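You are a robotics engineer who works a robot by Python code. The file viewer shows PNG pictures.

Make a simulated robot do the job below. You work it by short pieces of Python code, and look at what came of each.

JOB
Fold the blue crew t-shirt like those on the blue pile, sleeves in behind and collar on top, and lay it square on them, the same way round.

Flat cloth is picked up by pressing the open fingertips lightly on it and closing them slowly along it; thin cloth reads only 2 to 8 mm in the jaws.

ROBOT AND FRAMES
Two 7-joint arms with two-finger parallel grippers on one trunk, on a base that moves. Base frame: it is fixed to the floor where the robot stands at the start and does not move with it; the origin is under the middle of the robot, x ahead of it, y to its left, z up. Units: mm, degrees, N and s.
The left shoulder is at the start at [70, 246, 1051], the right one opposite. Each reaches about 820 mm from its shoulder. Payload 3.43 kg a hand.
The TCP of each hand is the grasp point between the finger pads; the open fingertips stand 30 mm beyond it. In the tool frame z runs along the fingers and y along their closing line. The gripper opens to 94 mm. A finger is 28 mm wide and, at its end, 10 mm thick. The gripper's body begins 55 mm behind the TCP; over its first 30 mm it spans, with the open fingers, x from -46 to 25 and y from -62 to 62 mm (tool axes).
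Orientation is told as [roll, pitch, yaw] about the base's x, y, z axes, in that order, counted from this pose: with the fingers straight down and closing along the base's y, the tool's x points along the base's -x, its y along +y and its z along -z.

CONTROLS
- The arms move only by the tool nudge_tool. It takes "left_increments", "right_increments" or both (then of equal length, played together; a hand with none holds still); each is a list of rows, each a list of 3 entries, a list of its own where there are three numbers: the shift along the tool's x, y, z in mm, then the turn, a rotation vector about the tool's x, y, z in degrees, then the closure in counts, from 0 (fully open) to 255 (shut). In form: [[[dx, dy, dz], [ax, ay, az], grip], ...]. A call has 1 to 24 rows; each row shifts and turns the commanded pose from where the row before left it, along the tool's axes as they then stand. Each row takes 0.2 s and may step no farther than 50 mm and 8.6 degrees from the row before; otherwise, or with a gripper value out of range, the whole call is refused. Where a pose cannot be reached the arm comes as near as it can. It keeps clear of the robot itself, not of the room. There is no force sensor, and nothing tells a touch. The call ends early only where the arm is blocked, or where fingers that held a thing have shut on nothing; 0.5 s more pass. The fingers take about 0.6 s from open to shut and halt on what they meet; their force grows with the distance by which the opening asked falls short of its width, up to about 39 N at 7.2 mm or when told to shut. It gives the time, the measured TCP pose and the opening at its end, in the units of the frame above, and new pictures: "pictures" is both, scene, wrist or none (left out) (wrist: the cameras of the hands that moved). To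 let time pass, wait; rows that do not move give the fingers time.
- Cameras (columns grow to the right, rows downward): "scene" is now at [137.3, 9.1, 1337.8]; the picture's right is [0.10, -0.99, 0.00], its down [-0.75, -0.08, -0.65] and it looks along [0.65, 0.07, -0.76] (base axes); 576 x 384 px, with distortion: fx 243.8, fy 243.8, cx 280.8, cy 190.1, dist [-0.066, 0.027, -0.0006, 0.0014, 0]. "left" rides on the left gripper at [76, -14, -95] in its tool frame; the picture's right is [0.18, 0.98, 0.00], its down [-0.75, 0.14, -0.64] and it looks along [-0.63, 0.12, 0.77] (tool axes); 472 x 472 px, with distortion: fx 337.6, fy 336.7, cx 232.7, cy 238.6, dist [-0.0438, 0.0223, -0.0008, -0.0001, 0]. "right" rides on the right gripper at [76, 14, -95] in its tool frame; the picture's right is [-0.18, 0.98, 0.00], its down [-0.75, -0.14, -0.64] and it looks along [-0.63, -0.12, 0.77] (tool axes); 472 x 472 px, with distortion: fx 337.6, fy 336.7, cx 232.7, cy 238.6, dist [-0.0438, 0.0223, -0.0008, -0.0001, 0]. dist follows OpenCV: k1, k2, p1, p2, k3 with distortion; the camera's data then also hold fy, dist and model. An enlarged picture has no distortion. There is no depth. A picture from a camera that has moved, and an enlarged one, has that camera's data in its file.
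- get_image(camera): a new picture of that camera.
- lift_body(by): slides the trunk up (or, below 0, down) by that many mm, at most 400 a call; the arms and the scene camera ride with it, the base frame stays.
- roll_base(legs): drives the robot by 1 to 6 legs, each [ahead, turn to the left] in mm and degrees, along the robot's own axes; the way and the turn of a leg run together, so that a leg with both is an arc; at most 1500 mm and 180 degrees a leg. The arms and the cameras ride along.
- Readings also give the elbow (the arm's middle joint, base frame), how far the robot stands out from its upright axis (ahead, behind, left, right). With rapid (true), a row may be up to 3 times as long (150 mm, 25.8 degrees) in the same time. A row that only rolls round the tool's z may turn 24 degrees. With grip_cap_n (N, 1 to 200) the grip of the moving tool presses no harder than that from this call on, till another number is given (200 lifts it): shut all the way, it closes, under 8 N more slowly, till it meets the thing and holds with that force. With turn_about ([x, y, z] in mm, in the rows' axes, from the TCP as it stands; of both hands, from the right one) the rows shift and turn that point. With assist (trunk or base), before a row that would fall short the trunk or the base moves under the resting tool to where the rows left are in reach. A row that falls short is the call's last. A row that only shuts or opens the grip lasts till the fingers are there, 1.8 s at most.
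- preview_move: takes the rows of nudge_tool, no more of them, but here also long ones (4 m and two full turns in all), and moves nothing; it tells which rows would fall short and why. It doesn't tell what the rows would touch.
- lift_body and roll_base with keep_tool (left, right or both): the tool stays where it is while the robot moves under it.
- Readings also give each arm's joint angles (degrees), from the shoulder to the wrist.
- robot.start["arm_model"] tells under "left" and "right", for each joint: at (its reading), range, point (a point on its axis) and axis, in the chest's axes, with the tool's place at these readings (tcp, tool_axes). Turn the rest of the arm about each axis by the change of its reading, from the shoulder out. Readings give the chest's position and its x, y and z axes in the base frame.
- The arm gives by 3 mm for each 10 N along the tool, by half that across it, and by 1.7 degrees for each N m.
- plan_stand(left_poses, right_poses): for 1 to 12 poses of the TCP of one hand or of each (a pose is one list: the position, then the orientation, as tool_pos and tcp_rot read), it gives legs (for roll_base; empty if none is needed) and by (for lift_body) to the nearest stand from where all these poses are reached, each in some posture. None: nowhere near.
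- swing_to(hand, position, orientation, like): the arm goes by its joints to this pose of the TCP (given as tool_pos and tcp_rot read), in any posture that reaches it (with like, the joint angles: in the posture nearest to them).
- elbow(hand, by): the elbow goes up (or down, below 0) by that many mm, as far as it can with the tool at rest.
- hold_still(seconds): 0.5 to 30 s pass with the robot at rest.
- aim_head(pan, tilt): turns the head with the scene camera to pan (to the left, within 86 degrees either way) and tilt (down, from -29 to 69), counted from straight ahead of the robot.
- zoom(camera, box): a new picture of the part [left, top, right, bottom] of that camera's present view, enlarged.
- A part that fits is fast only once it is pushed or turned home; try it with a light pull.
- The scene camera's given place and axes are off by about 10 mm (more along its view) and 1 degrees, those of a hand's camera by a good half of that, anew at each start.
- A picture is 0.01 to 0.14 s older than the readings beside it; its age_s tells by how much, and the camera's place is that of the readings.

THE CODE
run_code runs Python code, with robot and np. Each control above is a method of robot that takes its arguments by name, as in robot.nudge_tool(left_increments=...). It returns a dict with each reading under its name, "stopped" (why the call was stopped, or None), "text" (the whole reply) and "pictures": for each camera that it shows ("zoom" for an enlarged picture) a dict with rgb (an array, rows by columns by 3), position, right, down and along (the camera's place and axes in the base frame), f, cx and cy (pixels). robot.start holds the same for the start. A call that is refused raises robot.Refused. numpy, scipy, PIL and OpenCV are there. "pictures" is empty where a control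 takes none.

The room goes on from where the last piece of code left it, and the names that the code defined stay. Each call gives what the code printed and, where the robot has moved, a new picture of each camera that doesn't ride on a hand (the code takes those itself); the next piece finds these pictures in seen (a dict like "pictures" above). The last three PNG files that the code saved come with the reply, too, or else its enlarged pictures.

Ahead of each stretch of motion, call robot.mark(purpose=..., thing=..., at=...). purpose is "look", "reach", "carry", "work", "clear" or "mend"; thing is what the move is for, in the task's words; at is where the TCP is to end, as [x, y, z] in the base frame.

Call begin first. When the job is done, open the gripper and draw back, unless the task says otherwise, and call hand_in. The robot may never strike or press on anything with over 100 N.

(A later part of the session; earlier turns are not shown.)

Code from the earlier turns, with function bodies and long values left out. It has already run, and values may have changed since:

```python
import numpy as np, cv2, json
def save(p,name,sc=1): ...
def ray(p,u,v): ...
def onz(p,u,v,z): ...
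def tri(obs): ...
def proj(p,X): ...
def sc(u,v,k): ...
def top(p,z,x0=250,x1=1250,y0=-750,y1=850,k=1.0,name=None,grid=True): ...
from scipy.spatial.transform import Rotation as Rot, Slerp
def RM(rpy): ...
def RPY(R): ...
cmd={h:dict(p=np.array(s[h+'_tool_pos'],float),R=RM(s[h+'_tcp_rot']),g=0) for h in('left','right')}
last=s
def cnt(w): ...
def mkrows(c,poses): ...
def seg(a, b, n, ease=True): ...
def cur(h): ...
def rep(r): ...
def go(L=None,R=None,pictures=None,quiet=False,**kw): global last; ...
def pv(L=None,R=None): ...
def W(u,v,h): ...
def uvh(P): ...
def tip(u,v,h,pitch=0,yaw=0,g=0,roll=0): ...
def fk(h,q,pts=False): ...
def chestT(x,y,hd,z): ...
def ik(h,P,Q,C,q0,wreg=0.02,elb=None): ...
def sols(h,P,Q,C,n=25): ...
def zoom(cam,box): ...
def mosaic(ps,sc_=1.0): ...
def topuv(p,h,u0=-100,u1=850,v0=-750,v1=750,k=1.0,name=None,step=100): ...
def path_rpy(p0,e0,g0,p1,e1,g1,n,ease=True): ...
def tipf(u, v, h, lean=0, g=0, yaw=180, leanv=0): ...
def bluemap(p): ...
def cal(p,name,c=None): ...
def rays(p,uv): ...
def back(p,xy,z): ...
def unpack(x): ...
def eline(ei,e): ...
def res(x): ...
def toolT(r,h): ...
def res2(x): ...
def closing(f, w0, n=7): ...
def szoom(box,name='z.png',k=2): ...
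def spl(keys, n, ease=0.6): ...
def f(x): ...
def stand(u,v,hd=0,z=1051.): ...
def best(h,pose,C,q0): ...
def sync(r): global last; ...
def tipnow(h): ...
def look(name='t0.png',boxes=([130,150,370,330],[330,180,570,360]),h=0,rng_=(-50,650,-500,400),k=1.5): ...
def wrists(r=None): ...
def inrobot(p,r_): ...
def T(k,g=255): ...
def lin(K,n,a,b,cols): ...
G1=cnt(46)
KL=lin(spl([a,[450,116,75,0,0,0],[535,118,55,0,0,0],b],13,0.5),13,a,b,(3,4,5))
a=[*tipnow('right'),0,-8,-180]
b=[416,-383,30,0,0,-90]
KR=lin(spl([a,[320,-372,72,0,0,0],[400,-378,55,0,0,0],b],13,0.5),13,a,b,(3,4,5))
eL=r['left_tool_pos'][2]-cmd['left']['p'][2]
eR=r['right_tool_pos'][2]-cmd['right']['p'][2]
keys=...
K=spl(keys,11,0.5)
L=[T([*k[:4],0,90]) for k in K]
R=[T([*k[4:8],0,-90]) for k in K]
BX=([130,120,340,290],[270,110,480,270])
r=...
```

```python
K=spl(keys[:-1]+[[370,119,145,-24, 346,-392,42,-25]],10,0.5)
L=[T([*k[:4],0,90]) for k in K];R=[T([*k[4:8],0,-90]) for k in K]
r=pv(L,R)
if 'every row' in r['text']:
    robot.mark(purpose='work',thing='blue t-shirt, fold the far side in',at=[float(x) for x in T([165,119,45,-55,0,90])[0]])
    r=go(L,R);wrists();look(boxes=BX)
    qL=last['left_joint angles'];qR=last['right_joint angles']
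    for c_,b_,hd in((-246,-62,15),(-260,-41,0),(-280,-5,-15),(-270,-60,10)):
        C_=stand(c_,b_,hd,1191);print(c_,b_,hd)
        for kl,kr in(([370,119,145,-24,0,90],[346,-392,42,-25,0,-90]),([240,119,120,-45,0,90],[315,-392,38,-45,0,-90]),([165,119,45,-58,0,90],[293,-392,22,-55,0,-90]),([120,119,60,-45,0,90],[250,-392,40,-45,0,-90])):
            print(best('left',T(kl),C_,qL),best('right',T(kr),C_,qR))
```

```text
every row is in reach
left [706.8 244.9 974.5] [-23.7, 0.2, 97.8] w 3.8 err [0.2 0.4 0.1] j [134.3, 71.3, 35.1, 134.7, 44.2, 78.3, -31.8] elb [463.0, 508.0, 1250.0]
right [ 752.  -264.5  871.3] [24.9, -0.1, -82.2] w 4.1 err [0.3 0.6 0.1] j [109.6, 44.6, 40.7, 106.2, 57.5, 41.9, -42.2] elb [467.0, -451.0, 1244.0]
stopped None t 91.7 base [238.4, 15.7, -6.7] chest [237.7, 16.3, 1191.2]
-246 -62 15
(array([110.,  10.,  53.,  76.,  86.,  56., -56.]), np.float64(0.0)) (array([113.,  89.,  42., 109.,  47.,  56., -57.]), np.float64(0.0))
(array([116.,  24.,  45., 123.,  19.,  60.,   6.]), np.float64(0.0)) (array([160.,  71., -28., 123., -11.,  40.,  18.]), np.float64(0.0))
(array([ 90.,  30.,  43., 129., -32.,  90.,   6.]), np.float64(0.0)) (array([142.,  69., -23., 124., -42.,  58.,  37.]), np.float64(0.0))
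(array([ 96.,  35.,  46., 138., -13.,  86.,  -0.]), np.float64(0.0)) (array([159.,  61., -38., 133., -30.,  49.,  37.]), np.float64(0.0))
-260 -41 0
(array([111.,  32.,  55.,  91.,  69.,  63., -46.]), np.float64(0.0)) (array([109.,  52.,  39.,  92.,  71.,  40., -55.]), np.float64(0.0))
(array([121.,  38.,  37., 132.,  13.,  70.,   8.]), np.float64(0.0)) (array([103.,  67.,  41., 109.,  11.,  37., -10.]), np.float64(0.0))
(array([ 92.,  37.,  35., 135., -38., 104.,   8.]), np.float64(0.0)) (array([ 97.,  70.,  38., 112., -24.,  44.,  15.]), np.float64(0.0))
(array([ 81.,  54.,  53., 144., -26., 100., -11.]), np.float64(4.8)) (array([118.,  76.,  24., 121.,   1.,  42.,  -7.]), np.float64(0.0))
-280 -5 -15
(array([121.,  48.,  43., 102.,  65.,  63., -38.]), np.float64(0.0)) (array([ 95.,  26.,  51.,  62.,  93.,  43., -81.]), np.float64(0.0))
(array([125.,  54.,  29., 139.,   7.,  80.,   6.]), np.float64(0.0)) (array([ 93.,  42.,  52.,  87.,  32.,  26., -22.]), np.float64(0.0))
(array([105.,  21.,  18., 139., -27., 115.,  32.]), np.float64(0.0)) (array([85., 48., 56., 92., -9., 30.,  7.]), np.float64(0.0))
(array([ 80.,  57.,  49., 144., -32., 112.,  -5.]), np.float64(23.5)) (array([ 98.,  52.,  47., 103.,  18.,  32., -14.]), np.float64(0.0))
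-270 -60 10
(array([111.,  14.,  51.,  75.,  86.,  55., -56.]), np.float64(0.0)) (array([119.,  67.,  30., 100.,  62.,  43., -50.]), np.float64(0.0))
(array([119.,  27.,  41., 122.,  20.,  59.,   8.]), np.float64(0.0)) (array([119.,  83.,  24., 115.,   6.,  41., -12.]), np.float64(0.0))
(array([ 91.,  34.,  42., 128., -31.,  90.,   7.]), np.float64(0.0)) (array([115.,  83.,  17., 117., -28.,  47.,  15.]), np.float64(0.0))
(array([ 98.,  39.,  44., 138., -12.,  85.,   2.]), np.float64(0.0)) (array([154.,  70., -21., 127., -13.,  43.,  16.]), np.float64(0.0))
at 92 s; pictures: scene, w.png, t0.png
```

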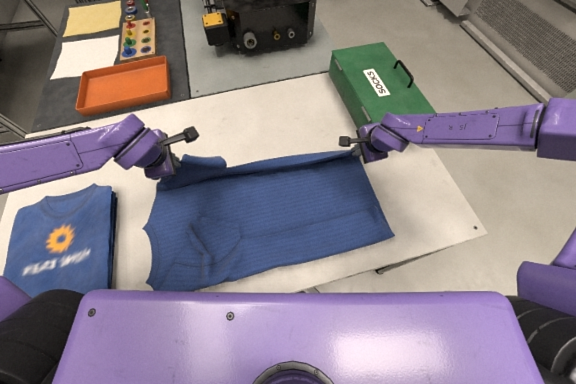

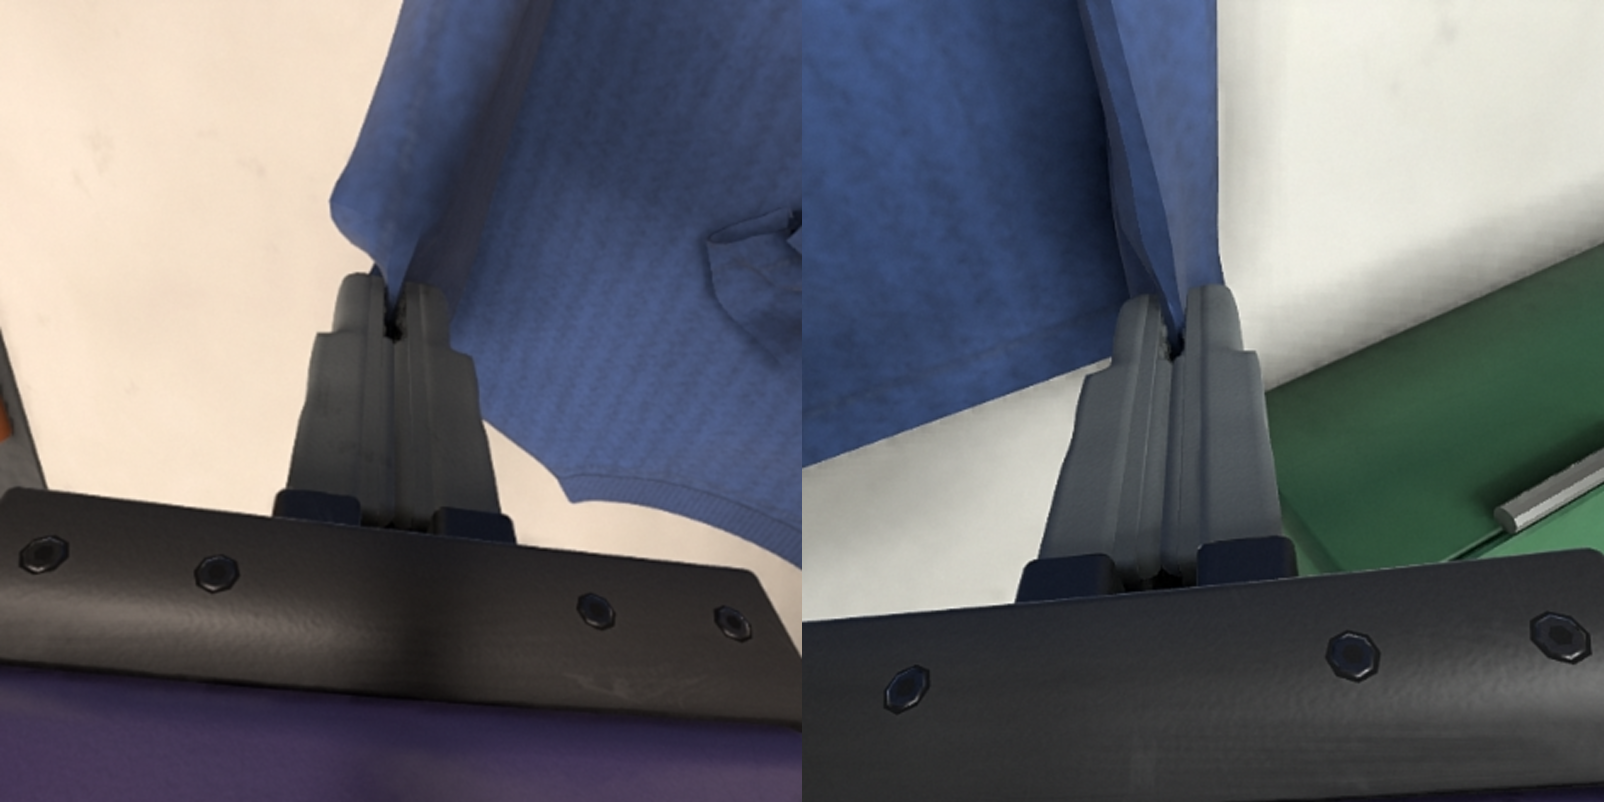

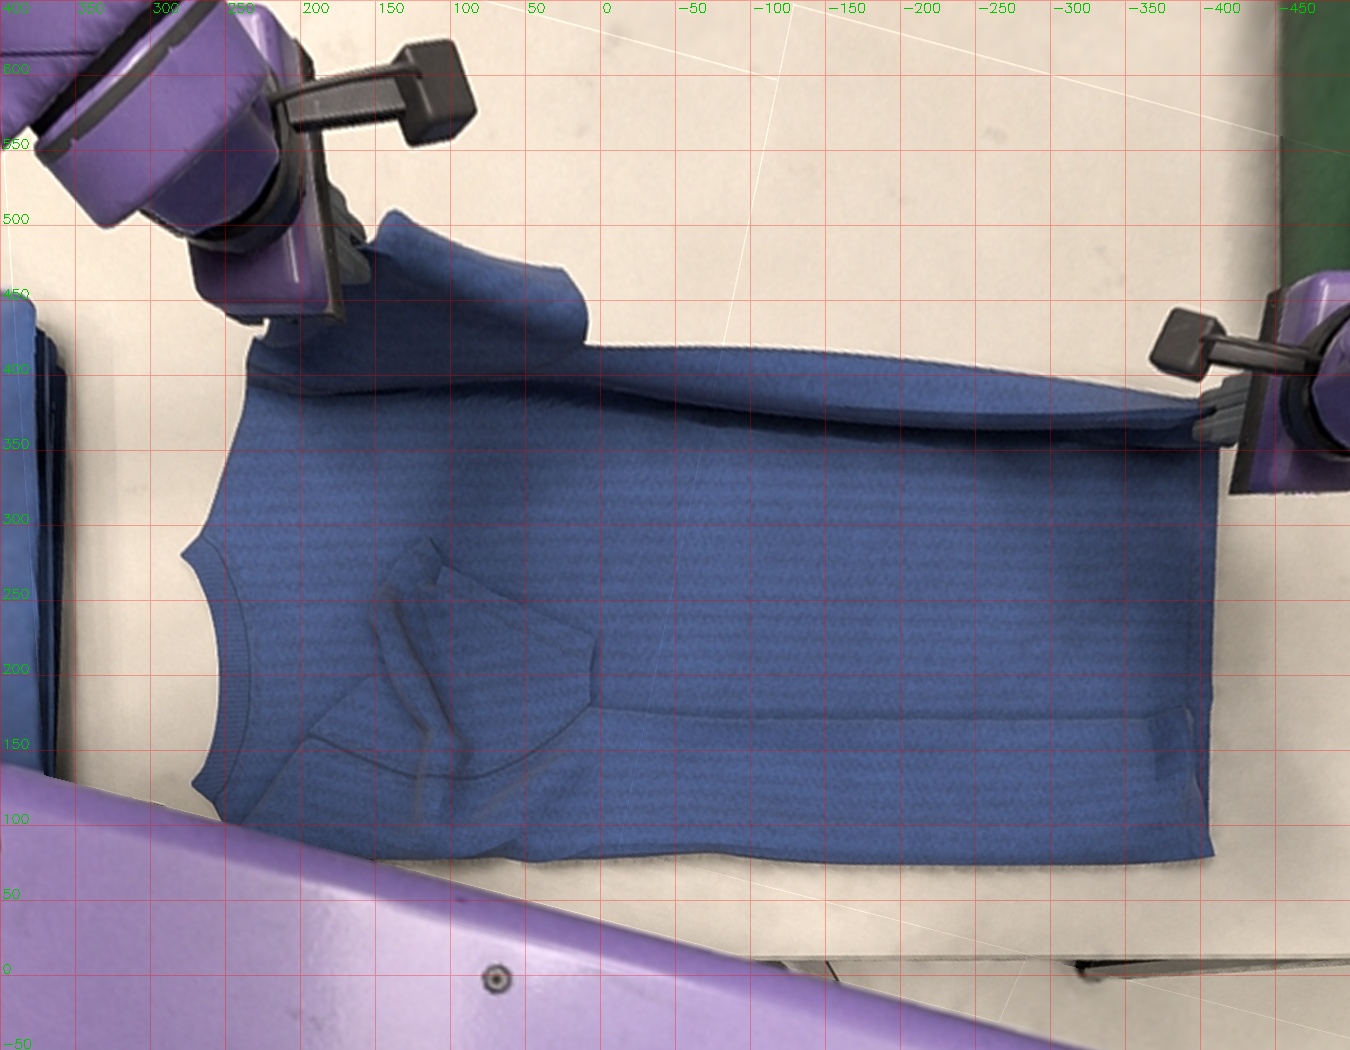

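```python
r=robot.roll_base(legs=[[-160,0],[0,15]],keep_tool='both');rep(r);sync(r)
print(uvh([*r['robot x, y, heading'][:2],0]),tipnow('left'),tipnow('right'))
BX=([100,110,310,250],[270,100,480,240]);look(boxes=BX,rng_=(-50,650,-500,700),k=1.2)
```

```text
left [706.3 244.3 974.5] [-24.2, -0.1, 97.8] w 3.8 err [-0.3 -0.2  0.1] j [107.8, 22.7, 56.4, 79.3, 73.5, 62.9, -48.7] elb [369.0, 413.0, 1260.0]
right [ 752.1 -264.7  870.6] [24.8, 0.0, -82.2] w 4.1 err [ 0.4  0.4 -0.6] j [102.5, 51.5, 45.4, 79.1, 81.6, 41.0, -70.9] elb [405.0, -384.0, 1214.0]
stopped None t 99.6 base [78.8, 32.6, 7.8] chest [78.7, 35.8, 1191.2]
[-292.9   -5.8 -802. ] [369.8 118.8 145.1] [ 346.4 -391.7   41.4]
at 100 s; pictures: scene, t0.png
```

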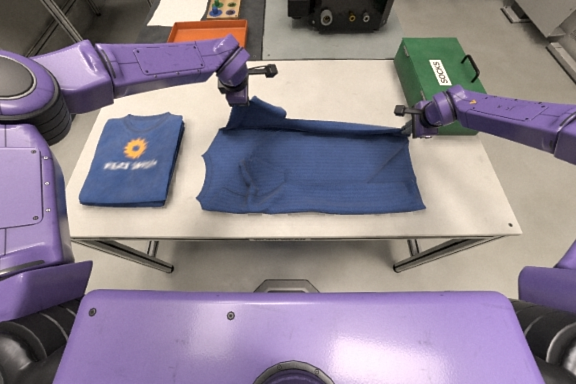

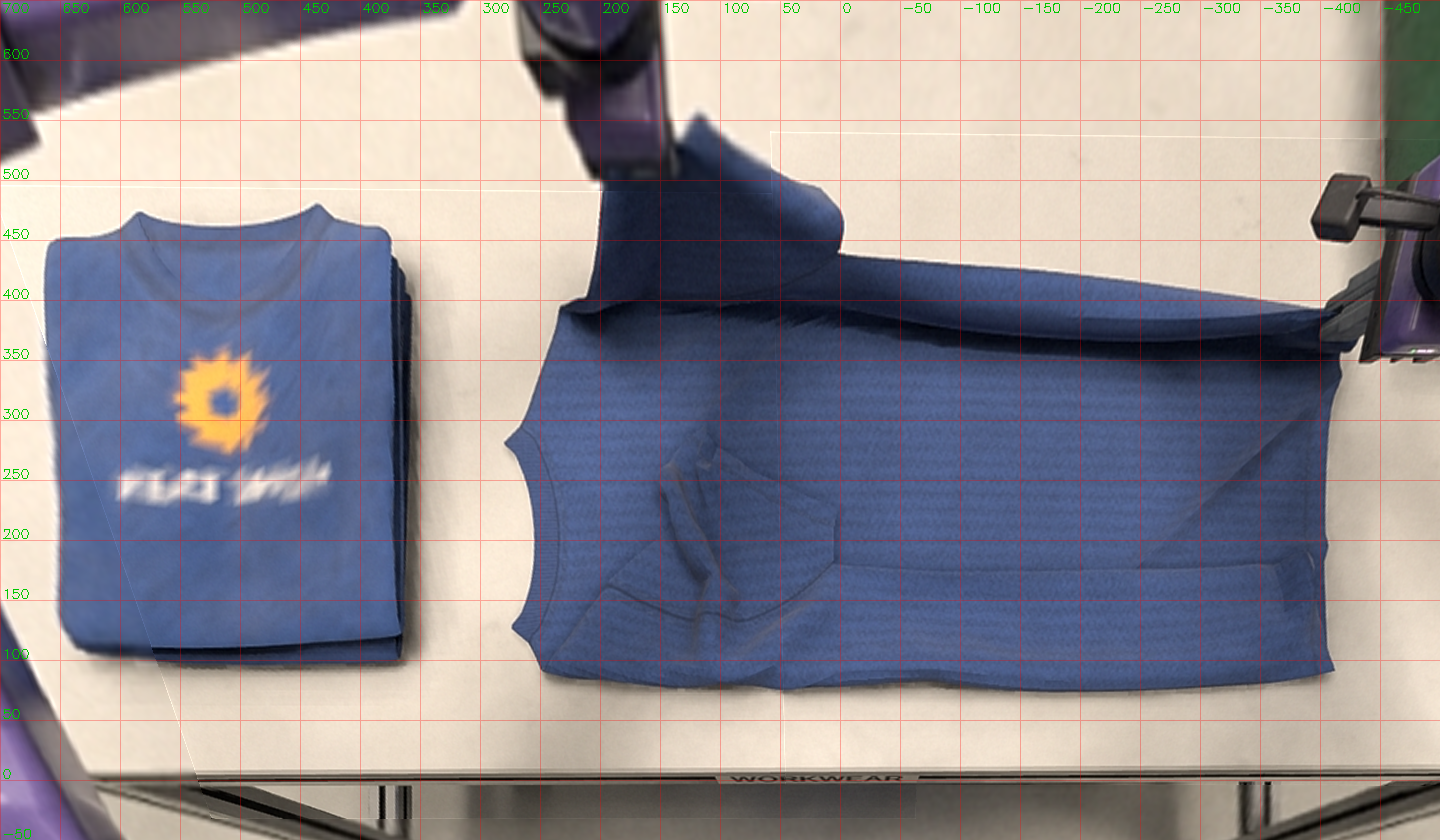

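```python
keys=[[*tipnow('left'),-24, *tipnow('right'),-25],[312,119,136,-34, 333,-392,39,-33],[255,119,112,-45, 320,-392,34,-43],[210,119,80,-54, 310,-392,28,-50]]
K=spl(keys,8,0.5)
L=[T([*k[:4],0,90]) for k in K];R=[T([*k[4:8],0,-90]) for k in K]
r=pv(L,R)
if 'every row' in r['text']:
    r=go(L,R);wrists();look(boxes=BX)
```

```text
every row is in reach
left [535.7 220.8 899.6] [-53.9, -0.2, 97.6] w 3.8 err [-0.4 -0.4 -0. ] j [107.9, 25.8, 37.8, 126.6, -6.4, 84.4, 17.5] elb [360.0, 433.0, 1252.0]
right [ 705.8 -271.3  849.9] [50.0, 0.1, -82.2] w 4.0 err [0.  0.  0.6] j [87.2, 70.1, 56.5, 99.7, 4.3, 30.1, -7.5] elb [336.0, -444.0, 1169.0]
stopped None t 102.3 base [78.8, 32.6, 7.8] chest [78.6, 35.8, 1191.6]
at 103 s; pictures: scene, w.png, t0.png
```

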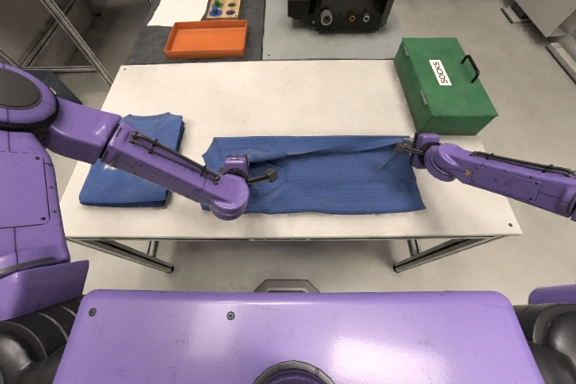

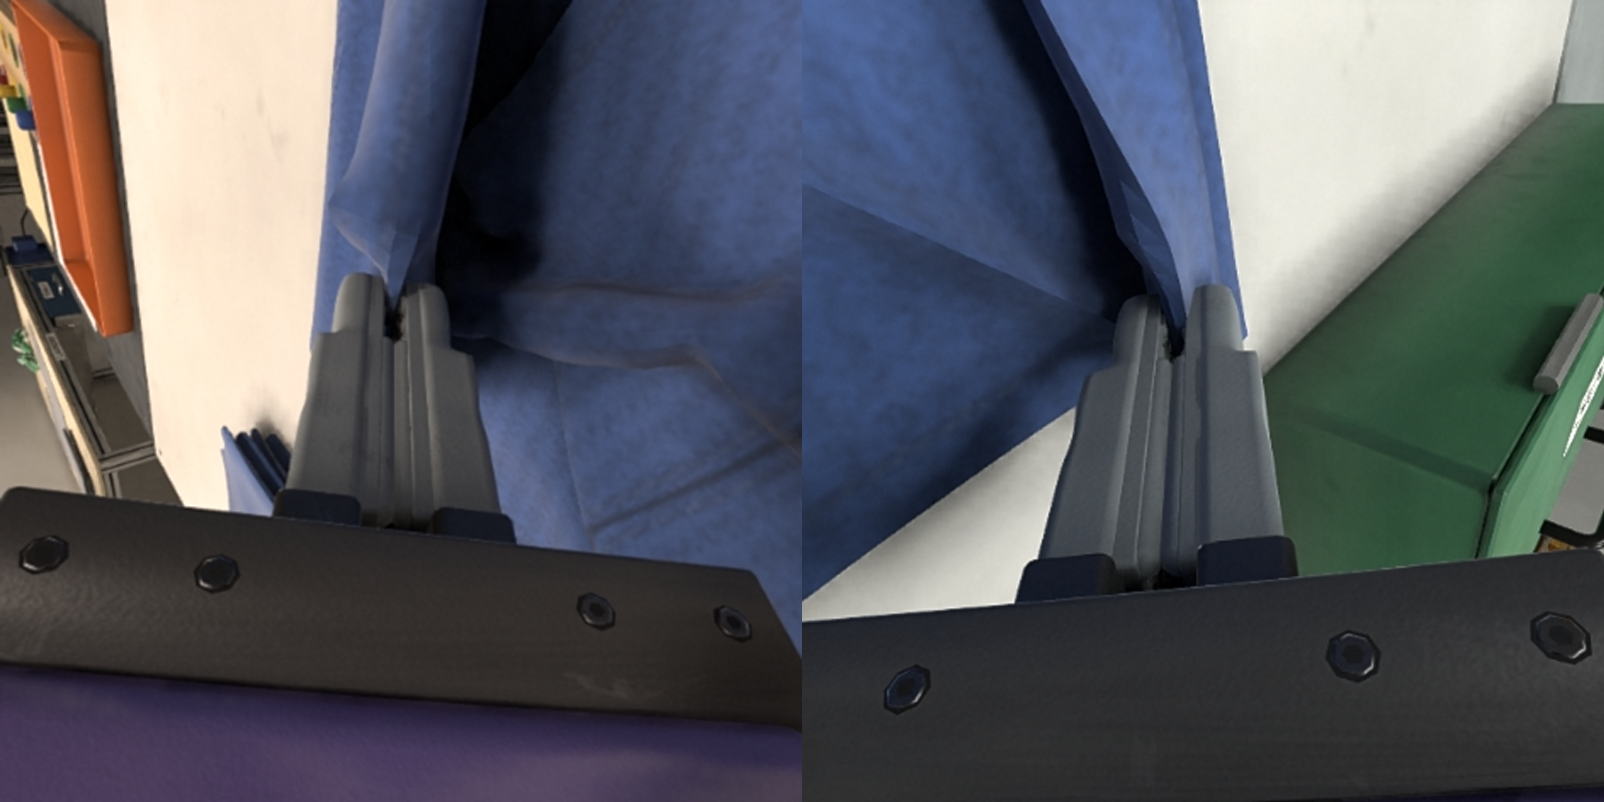

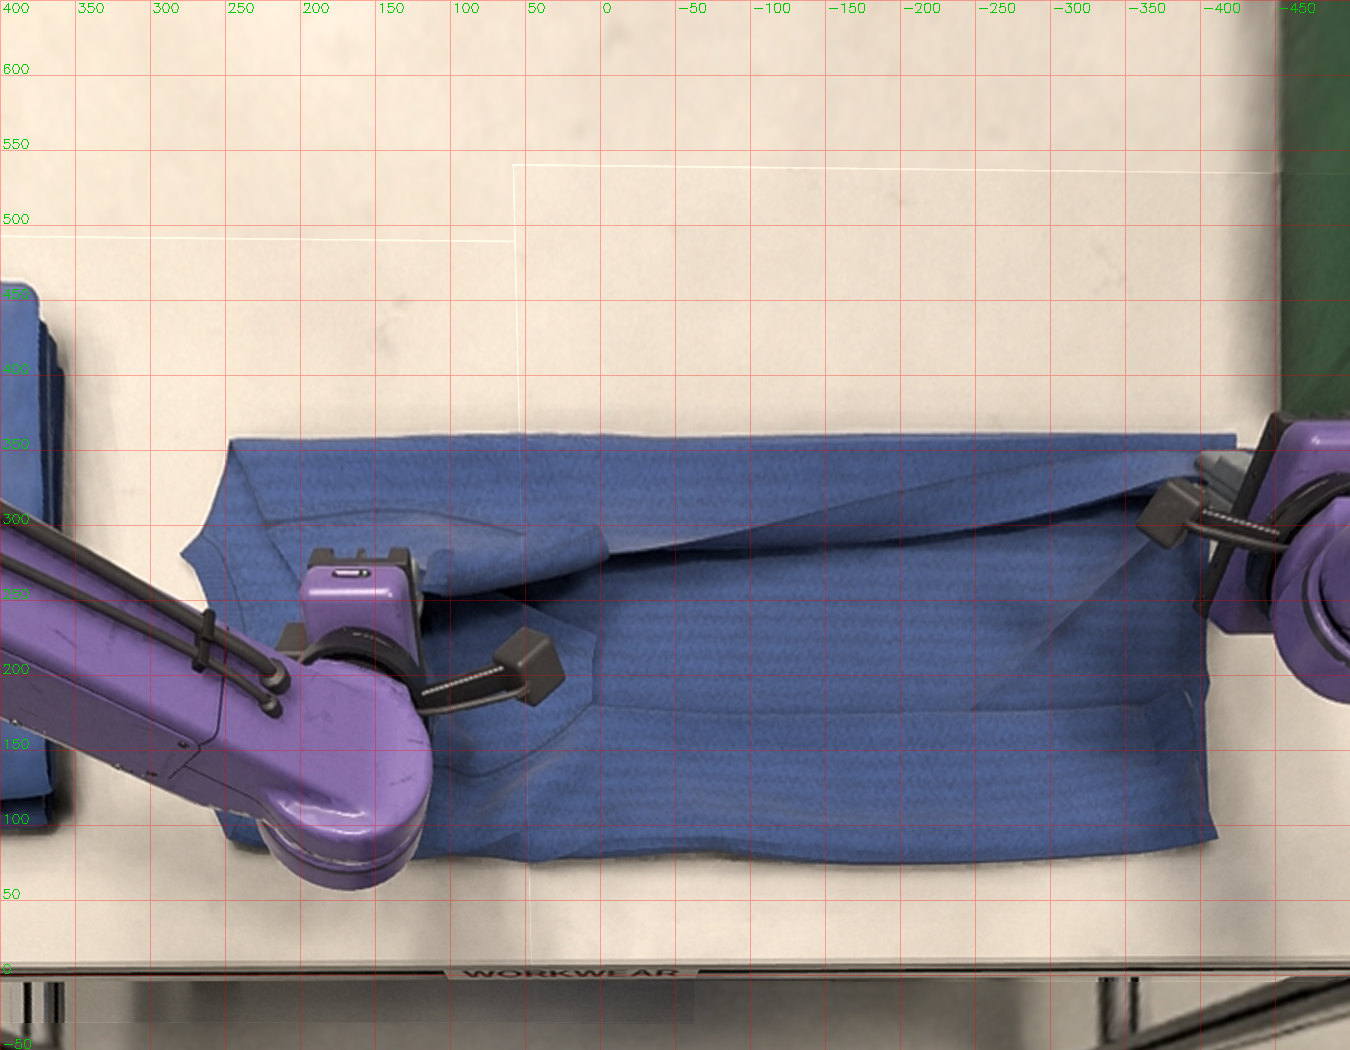

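```python
keys=[keys[-1],[186,119,60,-58, 295,-391,27,-54],[170,119,44,-61, 282,-390,25,-58]]
K=spl(keys,4,0.5)
L=[T([*k[:4],0,90]) for k in K];R=[T([*k[4:8],0,-90]) for k in K]
r=pv(L,R)
if 'every row' in r['text']:
    r=go(L,R);wrists();look(boxes=BX)
```

```text
every row is in reach
left [494.4 215.5 860.5] [-61.1, -0.2, 97.7] w 3.8 err [-0.1  0.  -0. ] j [100.5, 15.7, 30.7, 126.7, -23.9, 103.2, 23.6] elb [386.0, 391.0, 1218.0]
right [ 675.8 -273.2  842.9] [58.0, 0.0, -82.3] w 4.0 err [0.5 0.3 0. ] j [75.9, 75.1, 63.2, 105.2, -25.1, 35.3, 11.7] elb [310.0, -457.0, 1154.0]
stopped None t 104.2 base [78.8, 32.6, 7.8] chest [78.7, 35.8, 1191.6]
at 106 s; pictures: scene, w.png, t0.png
```

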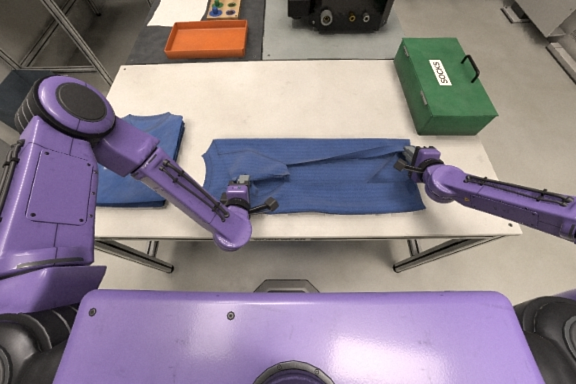

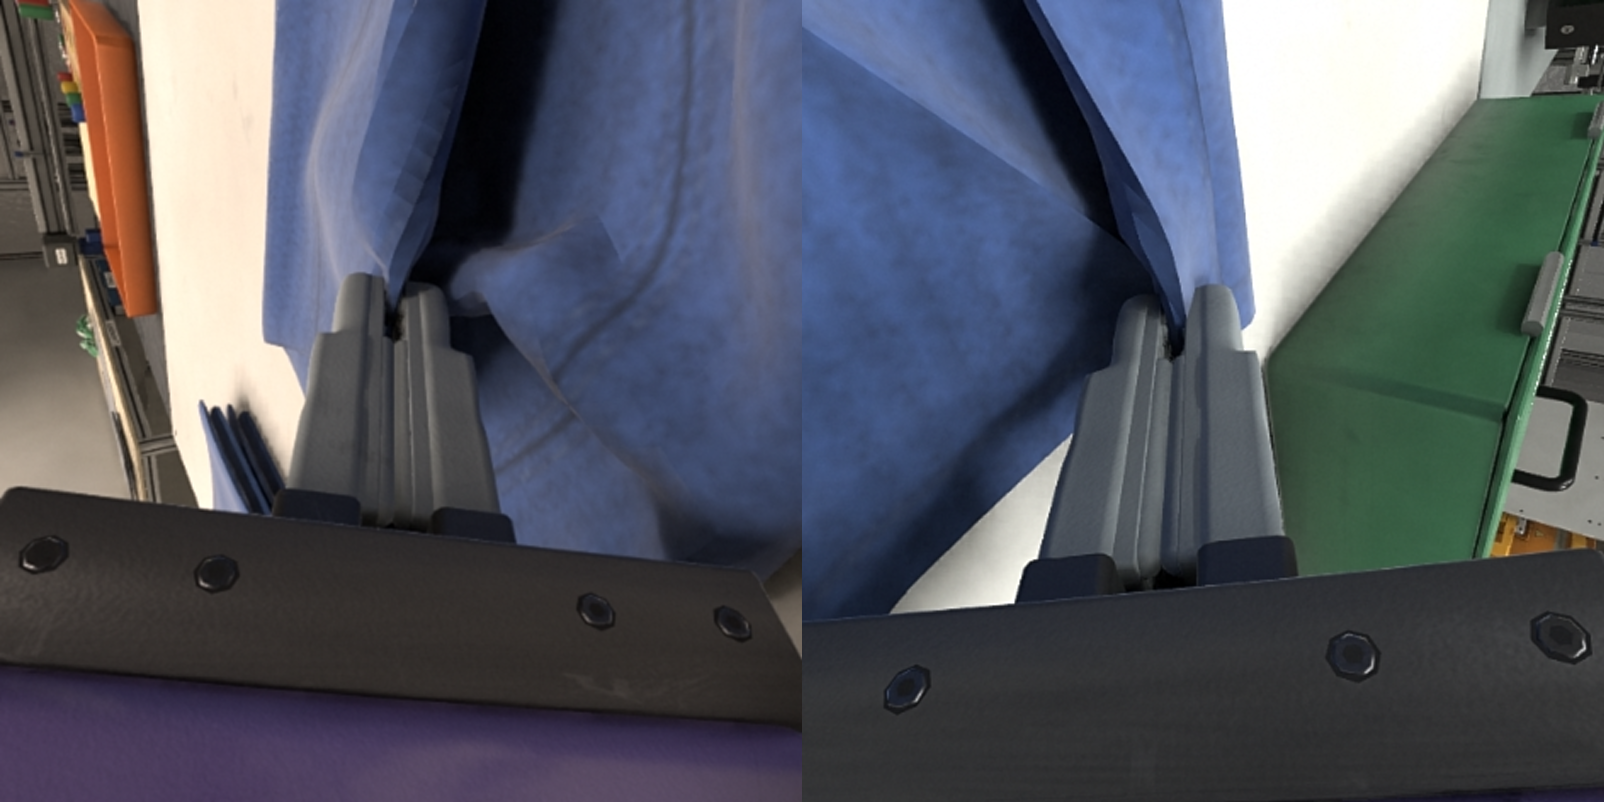

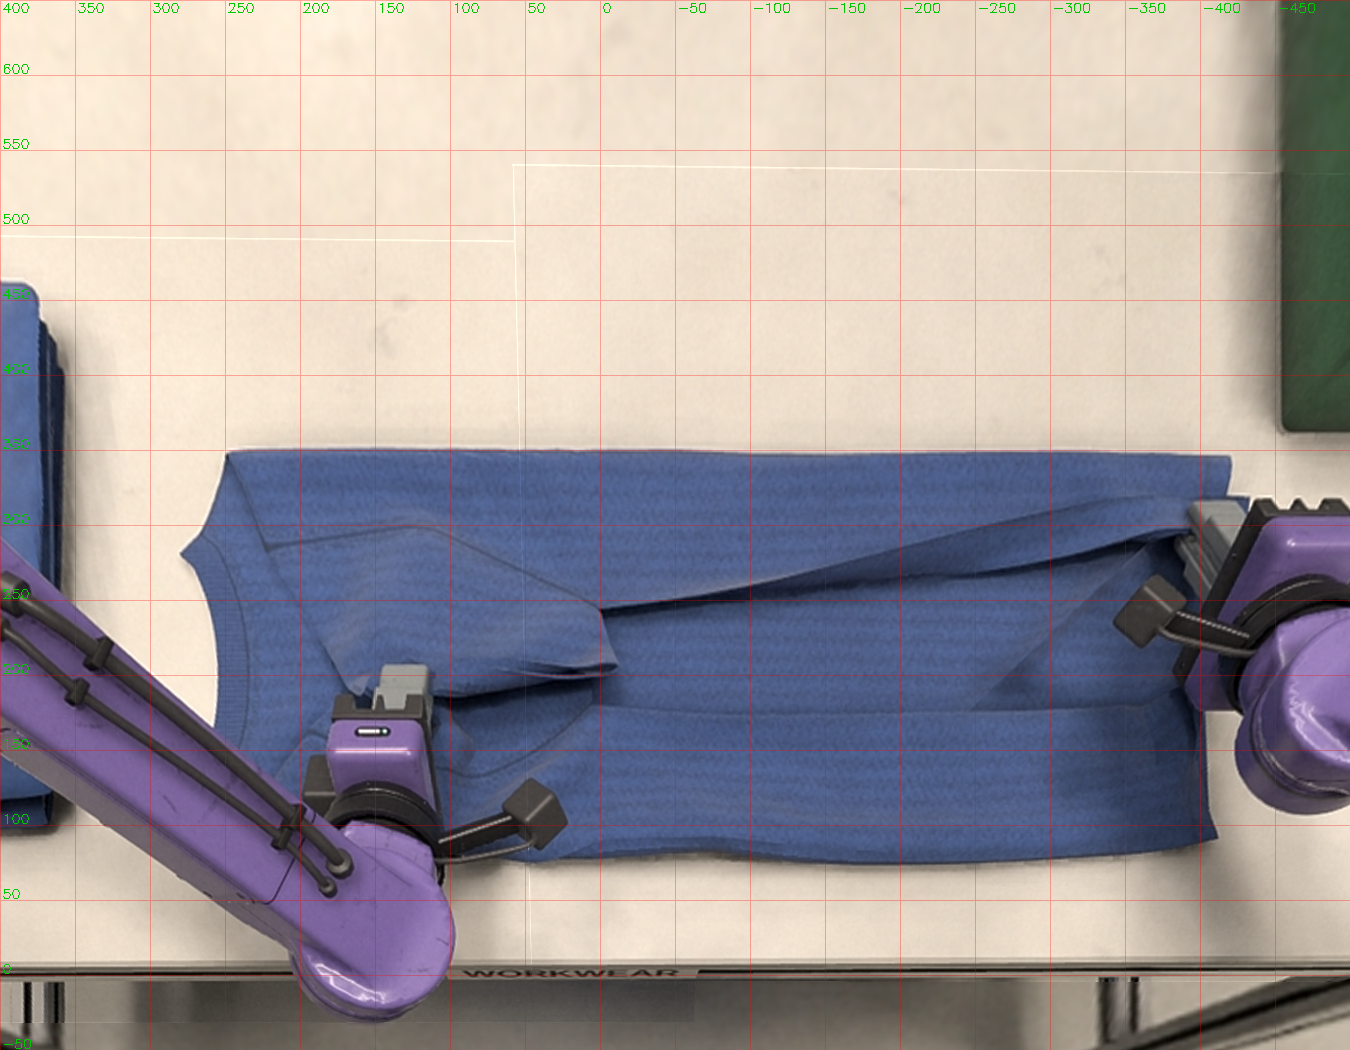

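```python
L=[];R=[]
for du,dh,dl,w in((1,0,0,16),(5,1,0,20),(16,3,1,24),(34,6,3,28),(52,14,9,34),(62,30,17,40),(64,46,25,44)):
    L.append(T([170-du,119,44+dh,-61+dl,0,90],cnt(w)));R.append(T([282-du,-390,25+dh,-58+dl,0,-90],cnt(w)))
r=pv(L,R)
if 'every row' in r['text']:
    robot.mark(purpose='clear',thing='blue t-shirt, far flap',at=[float(x) for x in L[-1][0]])
    r=go(L,R);wrists();look(boxes=BX)
```

```text
every row is in reach
left [439.3 208.  916.3] [-36.0, -0.2, 97.6] w 43.7 err [-0.3  0.   0. ] j [112.3, 33.8, 43.8, 141.7, 13.7, 83.5, 8.4] elb [334.0, 464.0, 1267.0]
right [ 620.6 -281.2  898.2] [33.0, 0.2, -82.4] w 43.9 err [-0.3 -0.3  0. ] j [95.6, 86.4, 61.0, 117.8, 39.9, 50.9, -55.2] elb [265.0, -477.0, 1182.0]
stopped None t 108.0 base [78.8, 32.6, 7.8] chest [78.6, 35.5, 1191.5]
at 108 s; pictures: scene, w.png, t0.png
```

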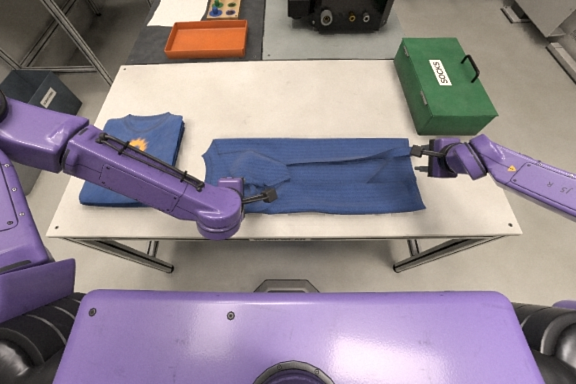

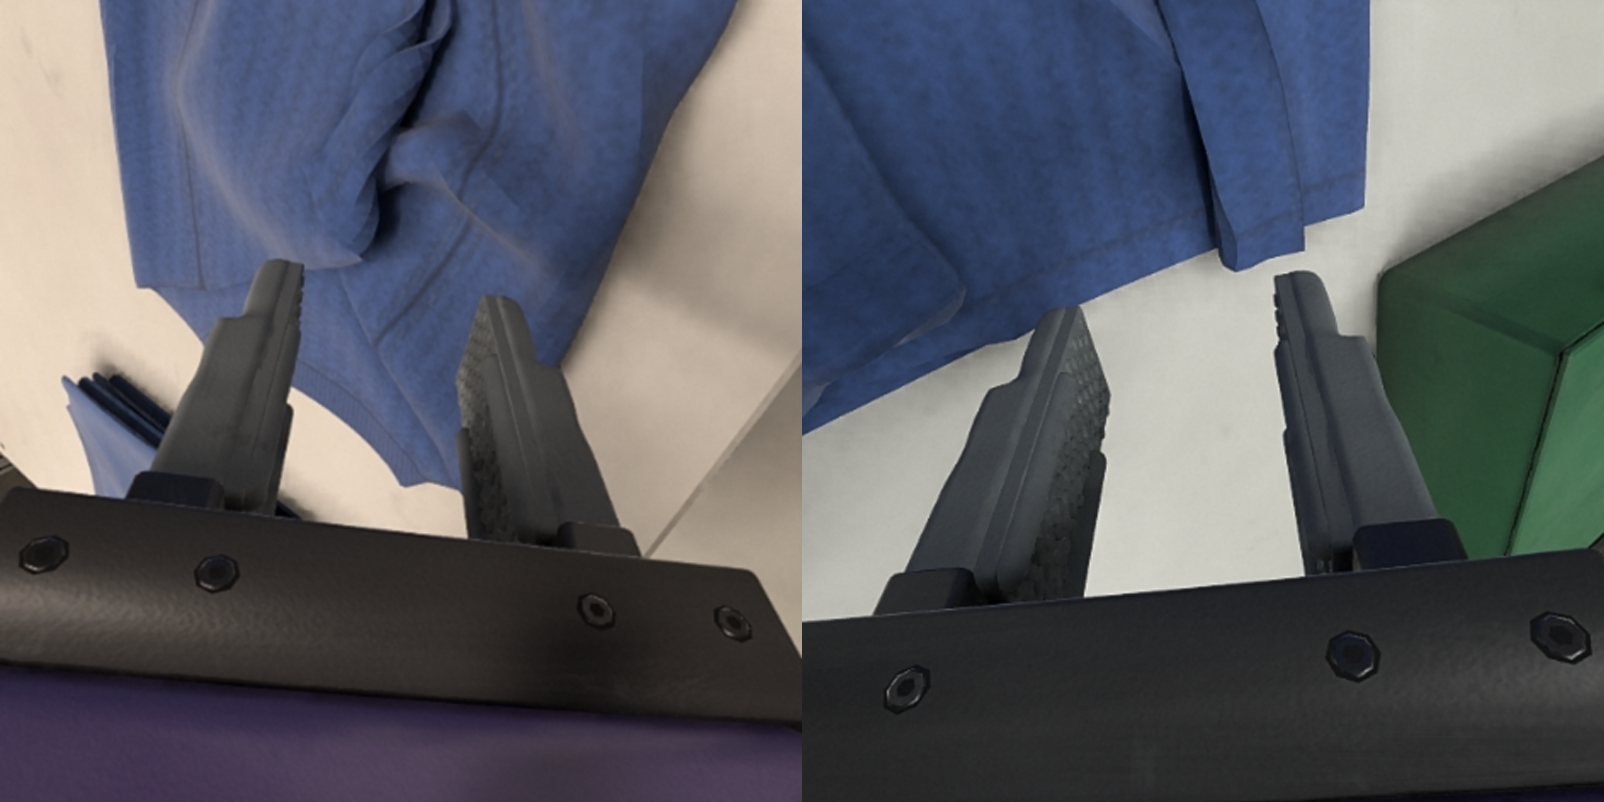

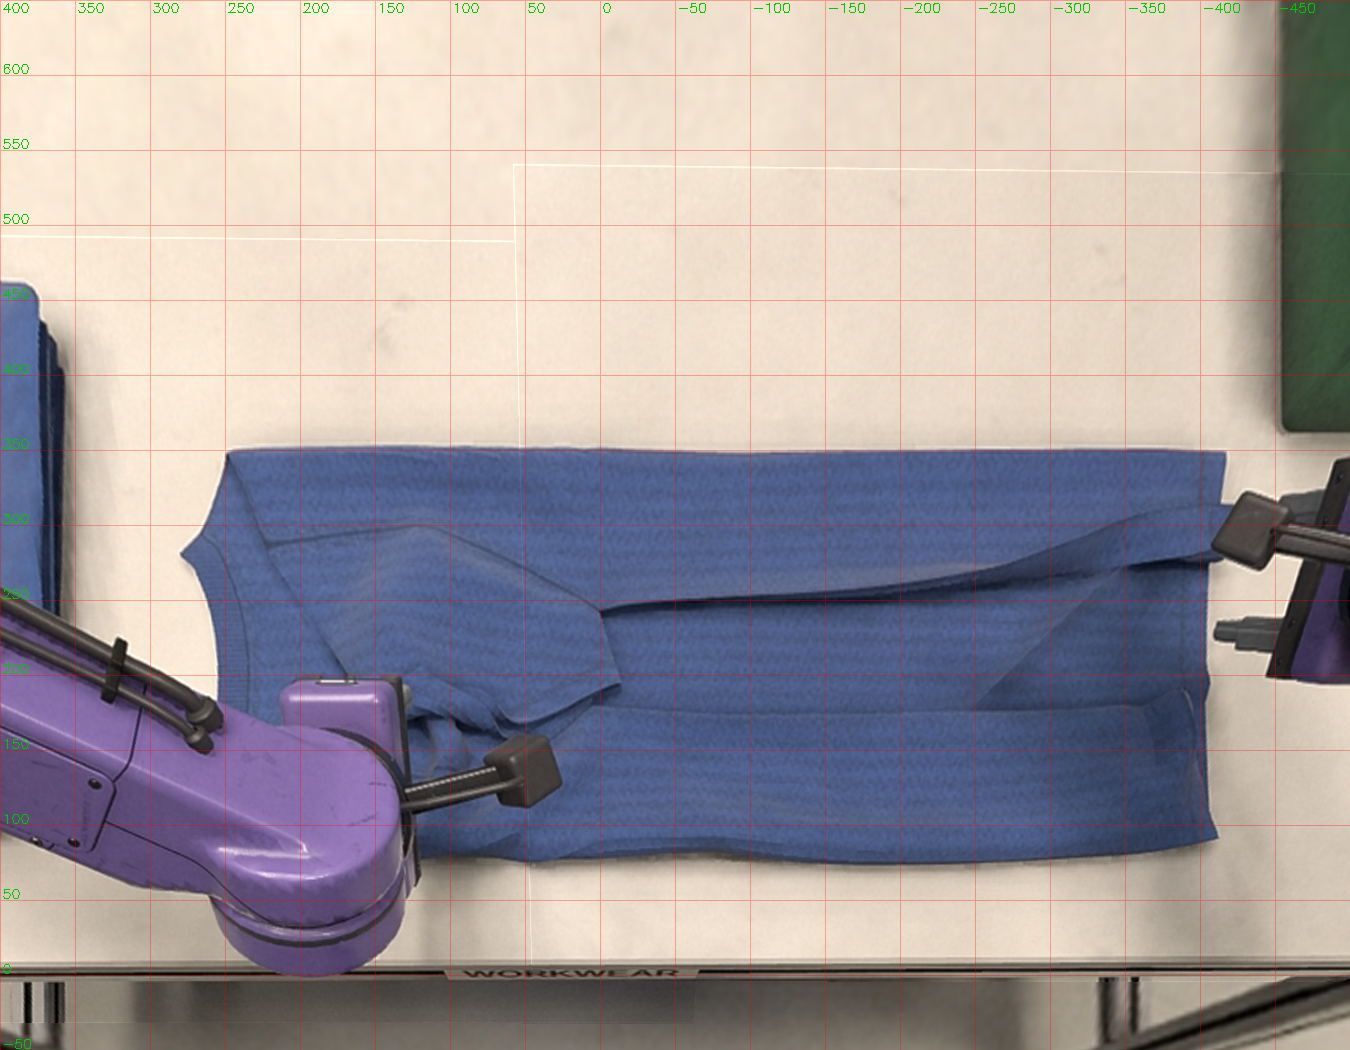

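```python
def segd(p1,q1,p2,q2):
    t=np.linspace(0,1,15)[:,None];A=p1+(q1-p1)*t;B=p2+(q2-p2)*t
    return np.linalg.norm(A[:,None]-B[None],axis=-1).min()
def chk(C_,kl,kr,qL,qR,elb=None):
    a=T(kl);b=T(kr)
    ql,el=ik('left',a[0],a[1],C_,np.array(qL,float),0.003,elb);qr,er=ik('right',b[0],b[1],C_,np.array(qR,float),0.003,elb)
    Tl,_,Pl=fk('left',ql,True);Tr,_,Pr=fk('right',qr,True)
    d=min(segd(Pl[3],Pl[5],Pr[5],Tr),segd(Pr[3],Pr[5],Pl[5],Tl),segd(Pl[3],Pl[5],Pr[3],Pr[5]))
    print(ql.round(),round(el,1),qr.round(),round(er,1),'gap',round(d),'wr',Pl[5].round(),Pr[5].round())
    return ql,qr
qL=[105,35,52,80,90,80,20];qR=[105,35,52,80,90,80,0]
print('start');C_=stand(-180,-6,-45,1191)
for kl,kr in(([302,-365,3,0,0,180],[120,-362,2,0,0,-180]),([302,-255,160,0,0,180],[120,-255,160,0,0,-180]),([302,-115,230,0,8,180],[120,-115,230,0,8,-180])): chk(C_,kl,kr,qL,qR,30)
print('end');C_=stand(-180,-6,12,1191)
for kl,kr in(([302,-115,230,0,8,180],[120,-115,230,0,8,-180]),([302,0,215,0,22,180],[120,0,215,0,15,-180]),([302,90,160,0,35,180],[120,90,160,0,22,-180]),([302,178,35,0,45,180],[120,178,35,0,28,-180]),([302,220,50,0,40,180],[120,215,50,0,20,-180])): chk(C_,kl,kr,qL,qR,30)
print('pick');
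for hd in(0,-20):
    chk(stand(-180,-6,hd,1191),[302,-50,8,0,0,180],[120,-50,8,0,0,-180],qL,qR,30)
print('place')
for c_,b_,hd in((-300,480,0),(-300,300,25),(-260,200,35)):
    print(c_,b_,hd)
    for u_,h_,l_ in((470,370,-35),(280,250,-50),(120,62,-62)): chk(stand(c_,b_,hd,1191),[u_,585,h_,l_,0,270],[u_,403,h_,l_,0,-90],[105,35,52,80,30,60,130],[105,35,52,80,30,60,-40],30)
```

```text
start
[101.  -2.  29.  59. 127.  59.  63.] 0.0 [100.  13.  51.  93.  83.  62.  11.] 0.0 gap 178 wr [ 595.   87. -166.] [ 464.  -40. -167.]
[ 99.  42.  78.  98.  65. 100.  69.] 0.0 [ 97.  16.  83. 106.  64. 100.  14.] 0.0 gap 182 wr [517. 165.  -9.] [388.  36.  -9.]
[113.  77.  77. 127.  66. 104.  62.] 0.0 [ 95. -10.  96.  99.  48. 127.  19.] 0.0 gap 182 wr [396. 285.  59.] [268. 157.  59.]
end
[ 96. -16.  93.  58.  64. 106.  29.] 0.0 [ 98.  55.  97. 144.  60. 128.  56.] 10.4 gap 142 wr [ 455. -177.   59.] [ 288. -134.   61.]
[96. 15. 87. 87. 84. 84. 33.] 0.0 [ 96.  23.  92. 125.  55. 132.  66.] 0.0 gap 163 wr [490. -14.  30.] [307.  -1.  39.]
[ 99.  33.  71.  94. 109.  61.  17.] 0.0 [ 97.   0.  81. 101.  59. 125.  68.] 0.0 gap 155 wr [517. 117. -49.] [331. 112. -25.]
[101.  29.  38.  82. 164.  51. -35.] 0.0 [ 73. -23.  77.  62.  36. 132.  52.] 1.4 gap 136 wr [ 542.  232. -198.] [ 353.  217. -159.]
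[102.  35.  42.  83. 147.  54. -26.] 0.0 [ 71. -23.  84.  62.  30. 129.  53.] 3.3 gap 142 wr [ 548.  259. -170.] [ 355.  224. -131.]
pick
[100.  -4.  49.  76.  97.  62.  52.] 0.0 [100.  18.  52. 124.  59.  66.  89.] 0.0 gap 169 wr [ 482.  -44. -161.] [ 300.  -44. -161.]
[101.  29.  51. 100.  77.  64.  70.] 0.0 [ 99.  -3.  57. 108.  71.  65.  71.] 0.0 gap 180 wr [ 468.  123. -161.] [ 297.   61. -161.]
place
-300 480 0
[ 92.  -0. 136.  35.   4. 102.  83.] 0.0 [ 92.  -8. 147.  28.  -7. 100. -99.] 0.1 gap 182 wr [644. 105. 161.] [644. -77. 161.]
[ 98.  43.  82. 119.  18.  90. 148.] 0.0 [ 98.  37.  83. 116.  16.  93. -31.] 0.0 gap 182 wr [411. 105.   2.] [411. -77.   2.]
[ 79.  34.  50. 133. -47. 118. 172.] 0.3 [101.   4.  36. 130. -20. 116.  21.] 0.0 gap 182 wr [ 226.  105. -223.] [ 226.  -77. -224.]
-300 300 25
[105. -16.  75.  11.  91.  70.  73.] 66.9 [ 93.  19. 117.  54.   9. 114. -78.] 0.0 gap 192 wr [636.  14. 136.] [ 627. -179.  161.]
[ 98.  32.  82.  99.  40.  59. 132.] 0.0 [ 98.  38.  82. 116.   6. 118. -28.] 0.0 gap 182 wr [493.  84.   2.] [416. -81.   2.]
[ 71.  52.  67. 124. -31.  59. 172.] 0.4 [100.  -6.  42. 118.   5. 124.  28.] 0.0 gap 182 wr [ 325.  163. -223.] [ 248.   -2. -224.]
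-260 200 35
[105. -17.  72.  11. 100.  68.  64.] 81.6 [ 94.  24. 114.  61.   4. 123. -72.] 0.0 gap 184 wr [633.   3. 131.] [ 611. -180.  161.]
[ 98.  32.  81.  92.  55.  48. 116.] 0.0 [ 97.  31.  83. 111.  -0. 133. -29.] 0.0 gap 182 wr [525. 102.   2.] [421. -47.   2.]
[ 69.  57.  73. 117. -23.  34. 172.] 0.4 [101. -16.  45. 105.  21. 123.  30.] 0.0 gap 182 wr [ 373.  209. -223.] [ 269.   60. -224.]
at 108 s; pictures: none, as the robot has not moved
```

```python
robot.mark(purpose='reach',thing='blue t-shirt, hem',at=[float(x) for x in T([302,-365,3,0,0,180])[0]])
r=robot.roll_base(legs=[[108,0],[0,-45]],keep_tool='right');rep(r);sync(r)
print(uvh([*r['robot x, y, heading'][:2],0]),tipnow('left'),tipnow('right'))
def slerp_path(h,K,R1,g0,g1,n):
    sl=Slerp([0,1],Rot.from_matrix([cmd[h]['R'],R1]));out=[]
    for i,k in enumerate(K):
        t=(i+1)/n;R_=sl(min(t,1)).as_matrix();out.append((W(*k[:3])-30*R_[:,2],R_,int(round(g0+(g1-g0)*min(t,1)))))
    return out
print(RPY(cmd['left']['R']),RPY(cmd['right']['R']))
BX=([200,130,400,270],[100,200,300,340]);look(boxes=BX)
```

```text
left [562.6 -87.9 915.9] [-36.1, 0.1, 52.0] w 43.7 err [ 123.  -295.9   -0.4] j [112.6, 34.0, 43.8, 141.8, 13.9, 83.2, 8.6] elb [673.0, 167.0, 1267.0]
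right [ 616.9 -287.2  898.7] [32.7, 0.0, -83.0] w 43.9 err [-4.  -6.3  0.5] j [89.5, 28.0, 69.5, 97.3, 54.0, 47.9, -65.6] elb [234.0, -440.0, 1177.0]
stopped None t 117.8 base [189.4, 49.7, -37.8] chest [187.4, 50.6, 1189.9]
[-181.    -3.9 -802. ] [ 182.3 -203.5   89.7] [ 213.  -395.9   71.5]
[-36.1   0.1  52. ] [ 32.7  -0.  -83. ]
at 118 s; pictures: scene, t0.png
```

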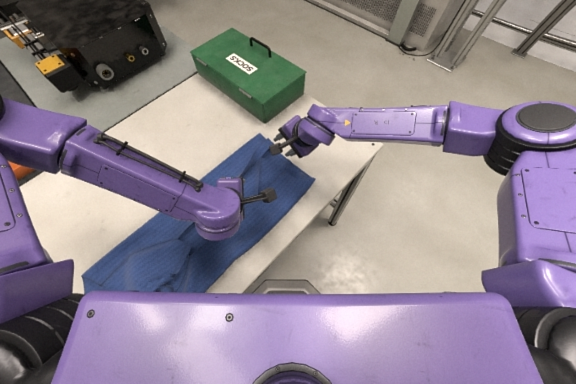

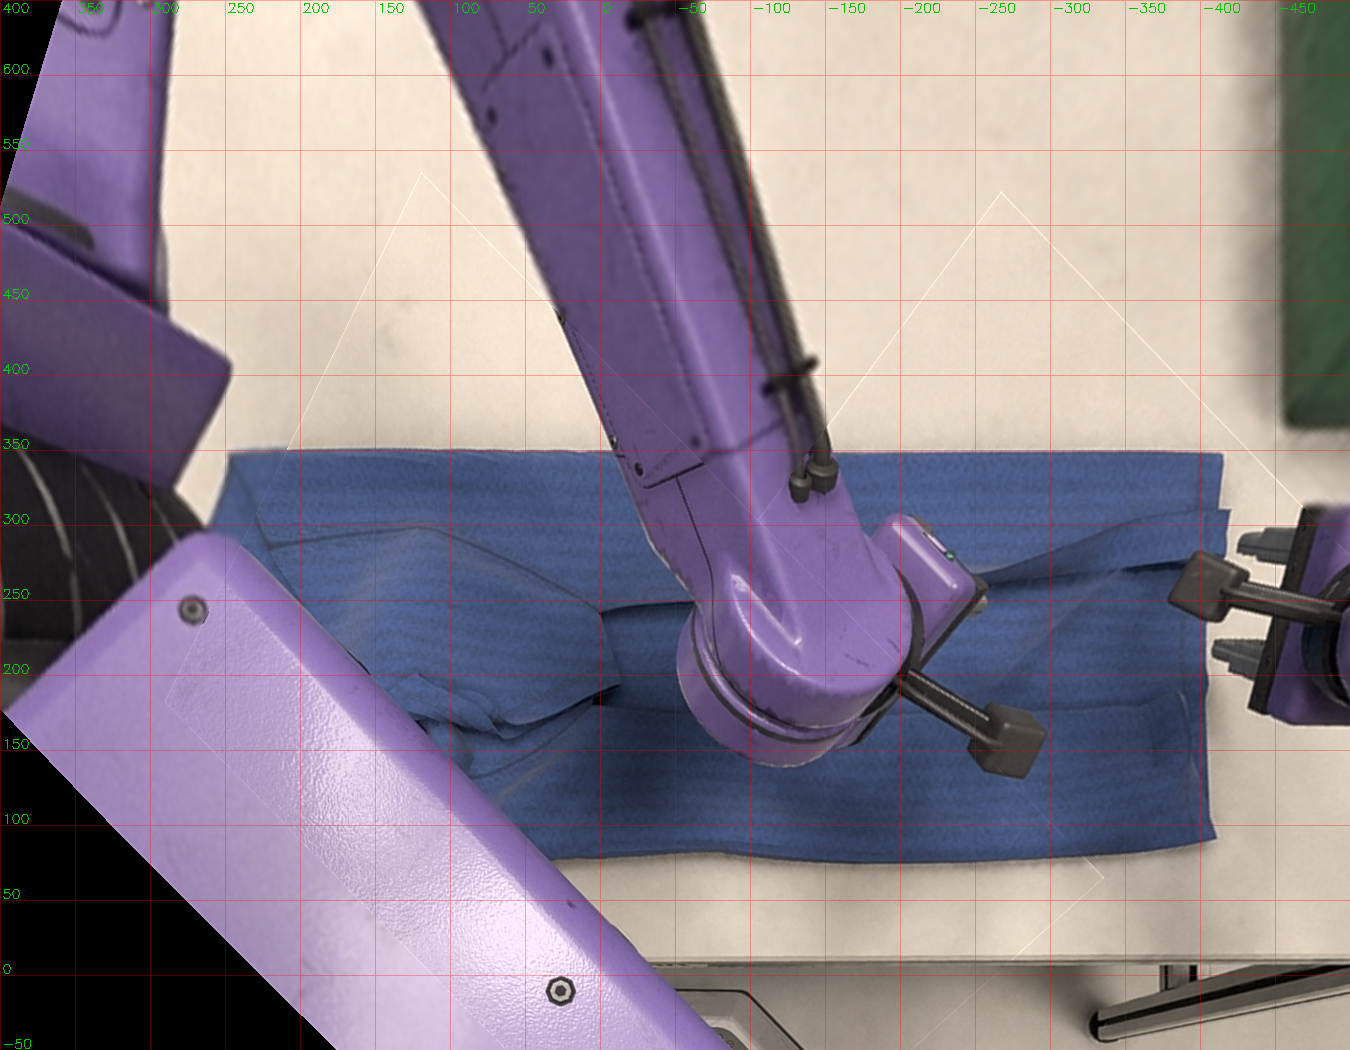

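```python
n=18
KL=spl([tipnow('left'),[285,-225,95],[308,-310,75],[304,-364,35]],n,0.5)
L=slerp_path('left',KL,T([0,0,0,0,0,180])[1],cmd['left']['g'],cnt(52),n)
KR=spl([tipnow('right'),[160,-388,70],[122,-368,52],[117,-361,35]],n,0.3);KR=np.array([KR[min(n-1,int(round((i+1)*1.25))-1)] for i in range(n)])
R=slerp_path('right',KR,T([0,0,0,0,0,-180])[1],cmd['right']['g'],cnt(50),14)
r=pv(L,R)
if 'every row' in r['text']:
    r=go(L,R);ps=wrists()
    topuv(cal(ps[0],'left'),6,220,400,-480,-260,3,name='t1.png',step=20);topuv(cal(ps[1],'right'),6,40,220,-480,-260,3,name='t2.png',step=20)
```

```text
every row is in reach
left [ 718.1 -241.1  867. ] [-0.1, 0.2, -172.2] w 52.7 err [-0.7  0.2  0. ] j [80.3, 17.9, 81.8, 62.5, 59.8, 90.6, 64.8] elb [652.0, 77.1, 1140.0]
right [ 533.3 -263.5  867.5] [-0.2, 0.1, -171.9] w 50.0 err [0.2 0.2 0.5] j [83.6, 23.0, 75.8, 94.4, 57.1, 87.6, 1.4] elb [254.0, -424.0, 1154.0]
stopped None t 122.1 base [189.4, 49.7, -37.8] chest [187.3, 50.5, 1192.3]
at 122 s; pictures: scene, w.png, t1.png, t2.png
```

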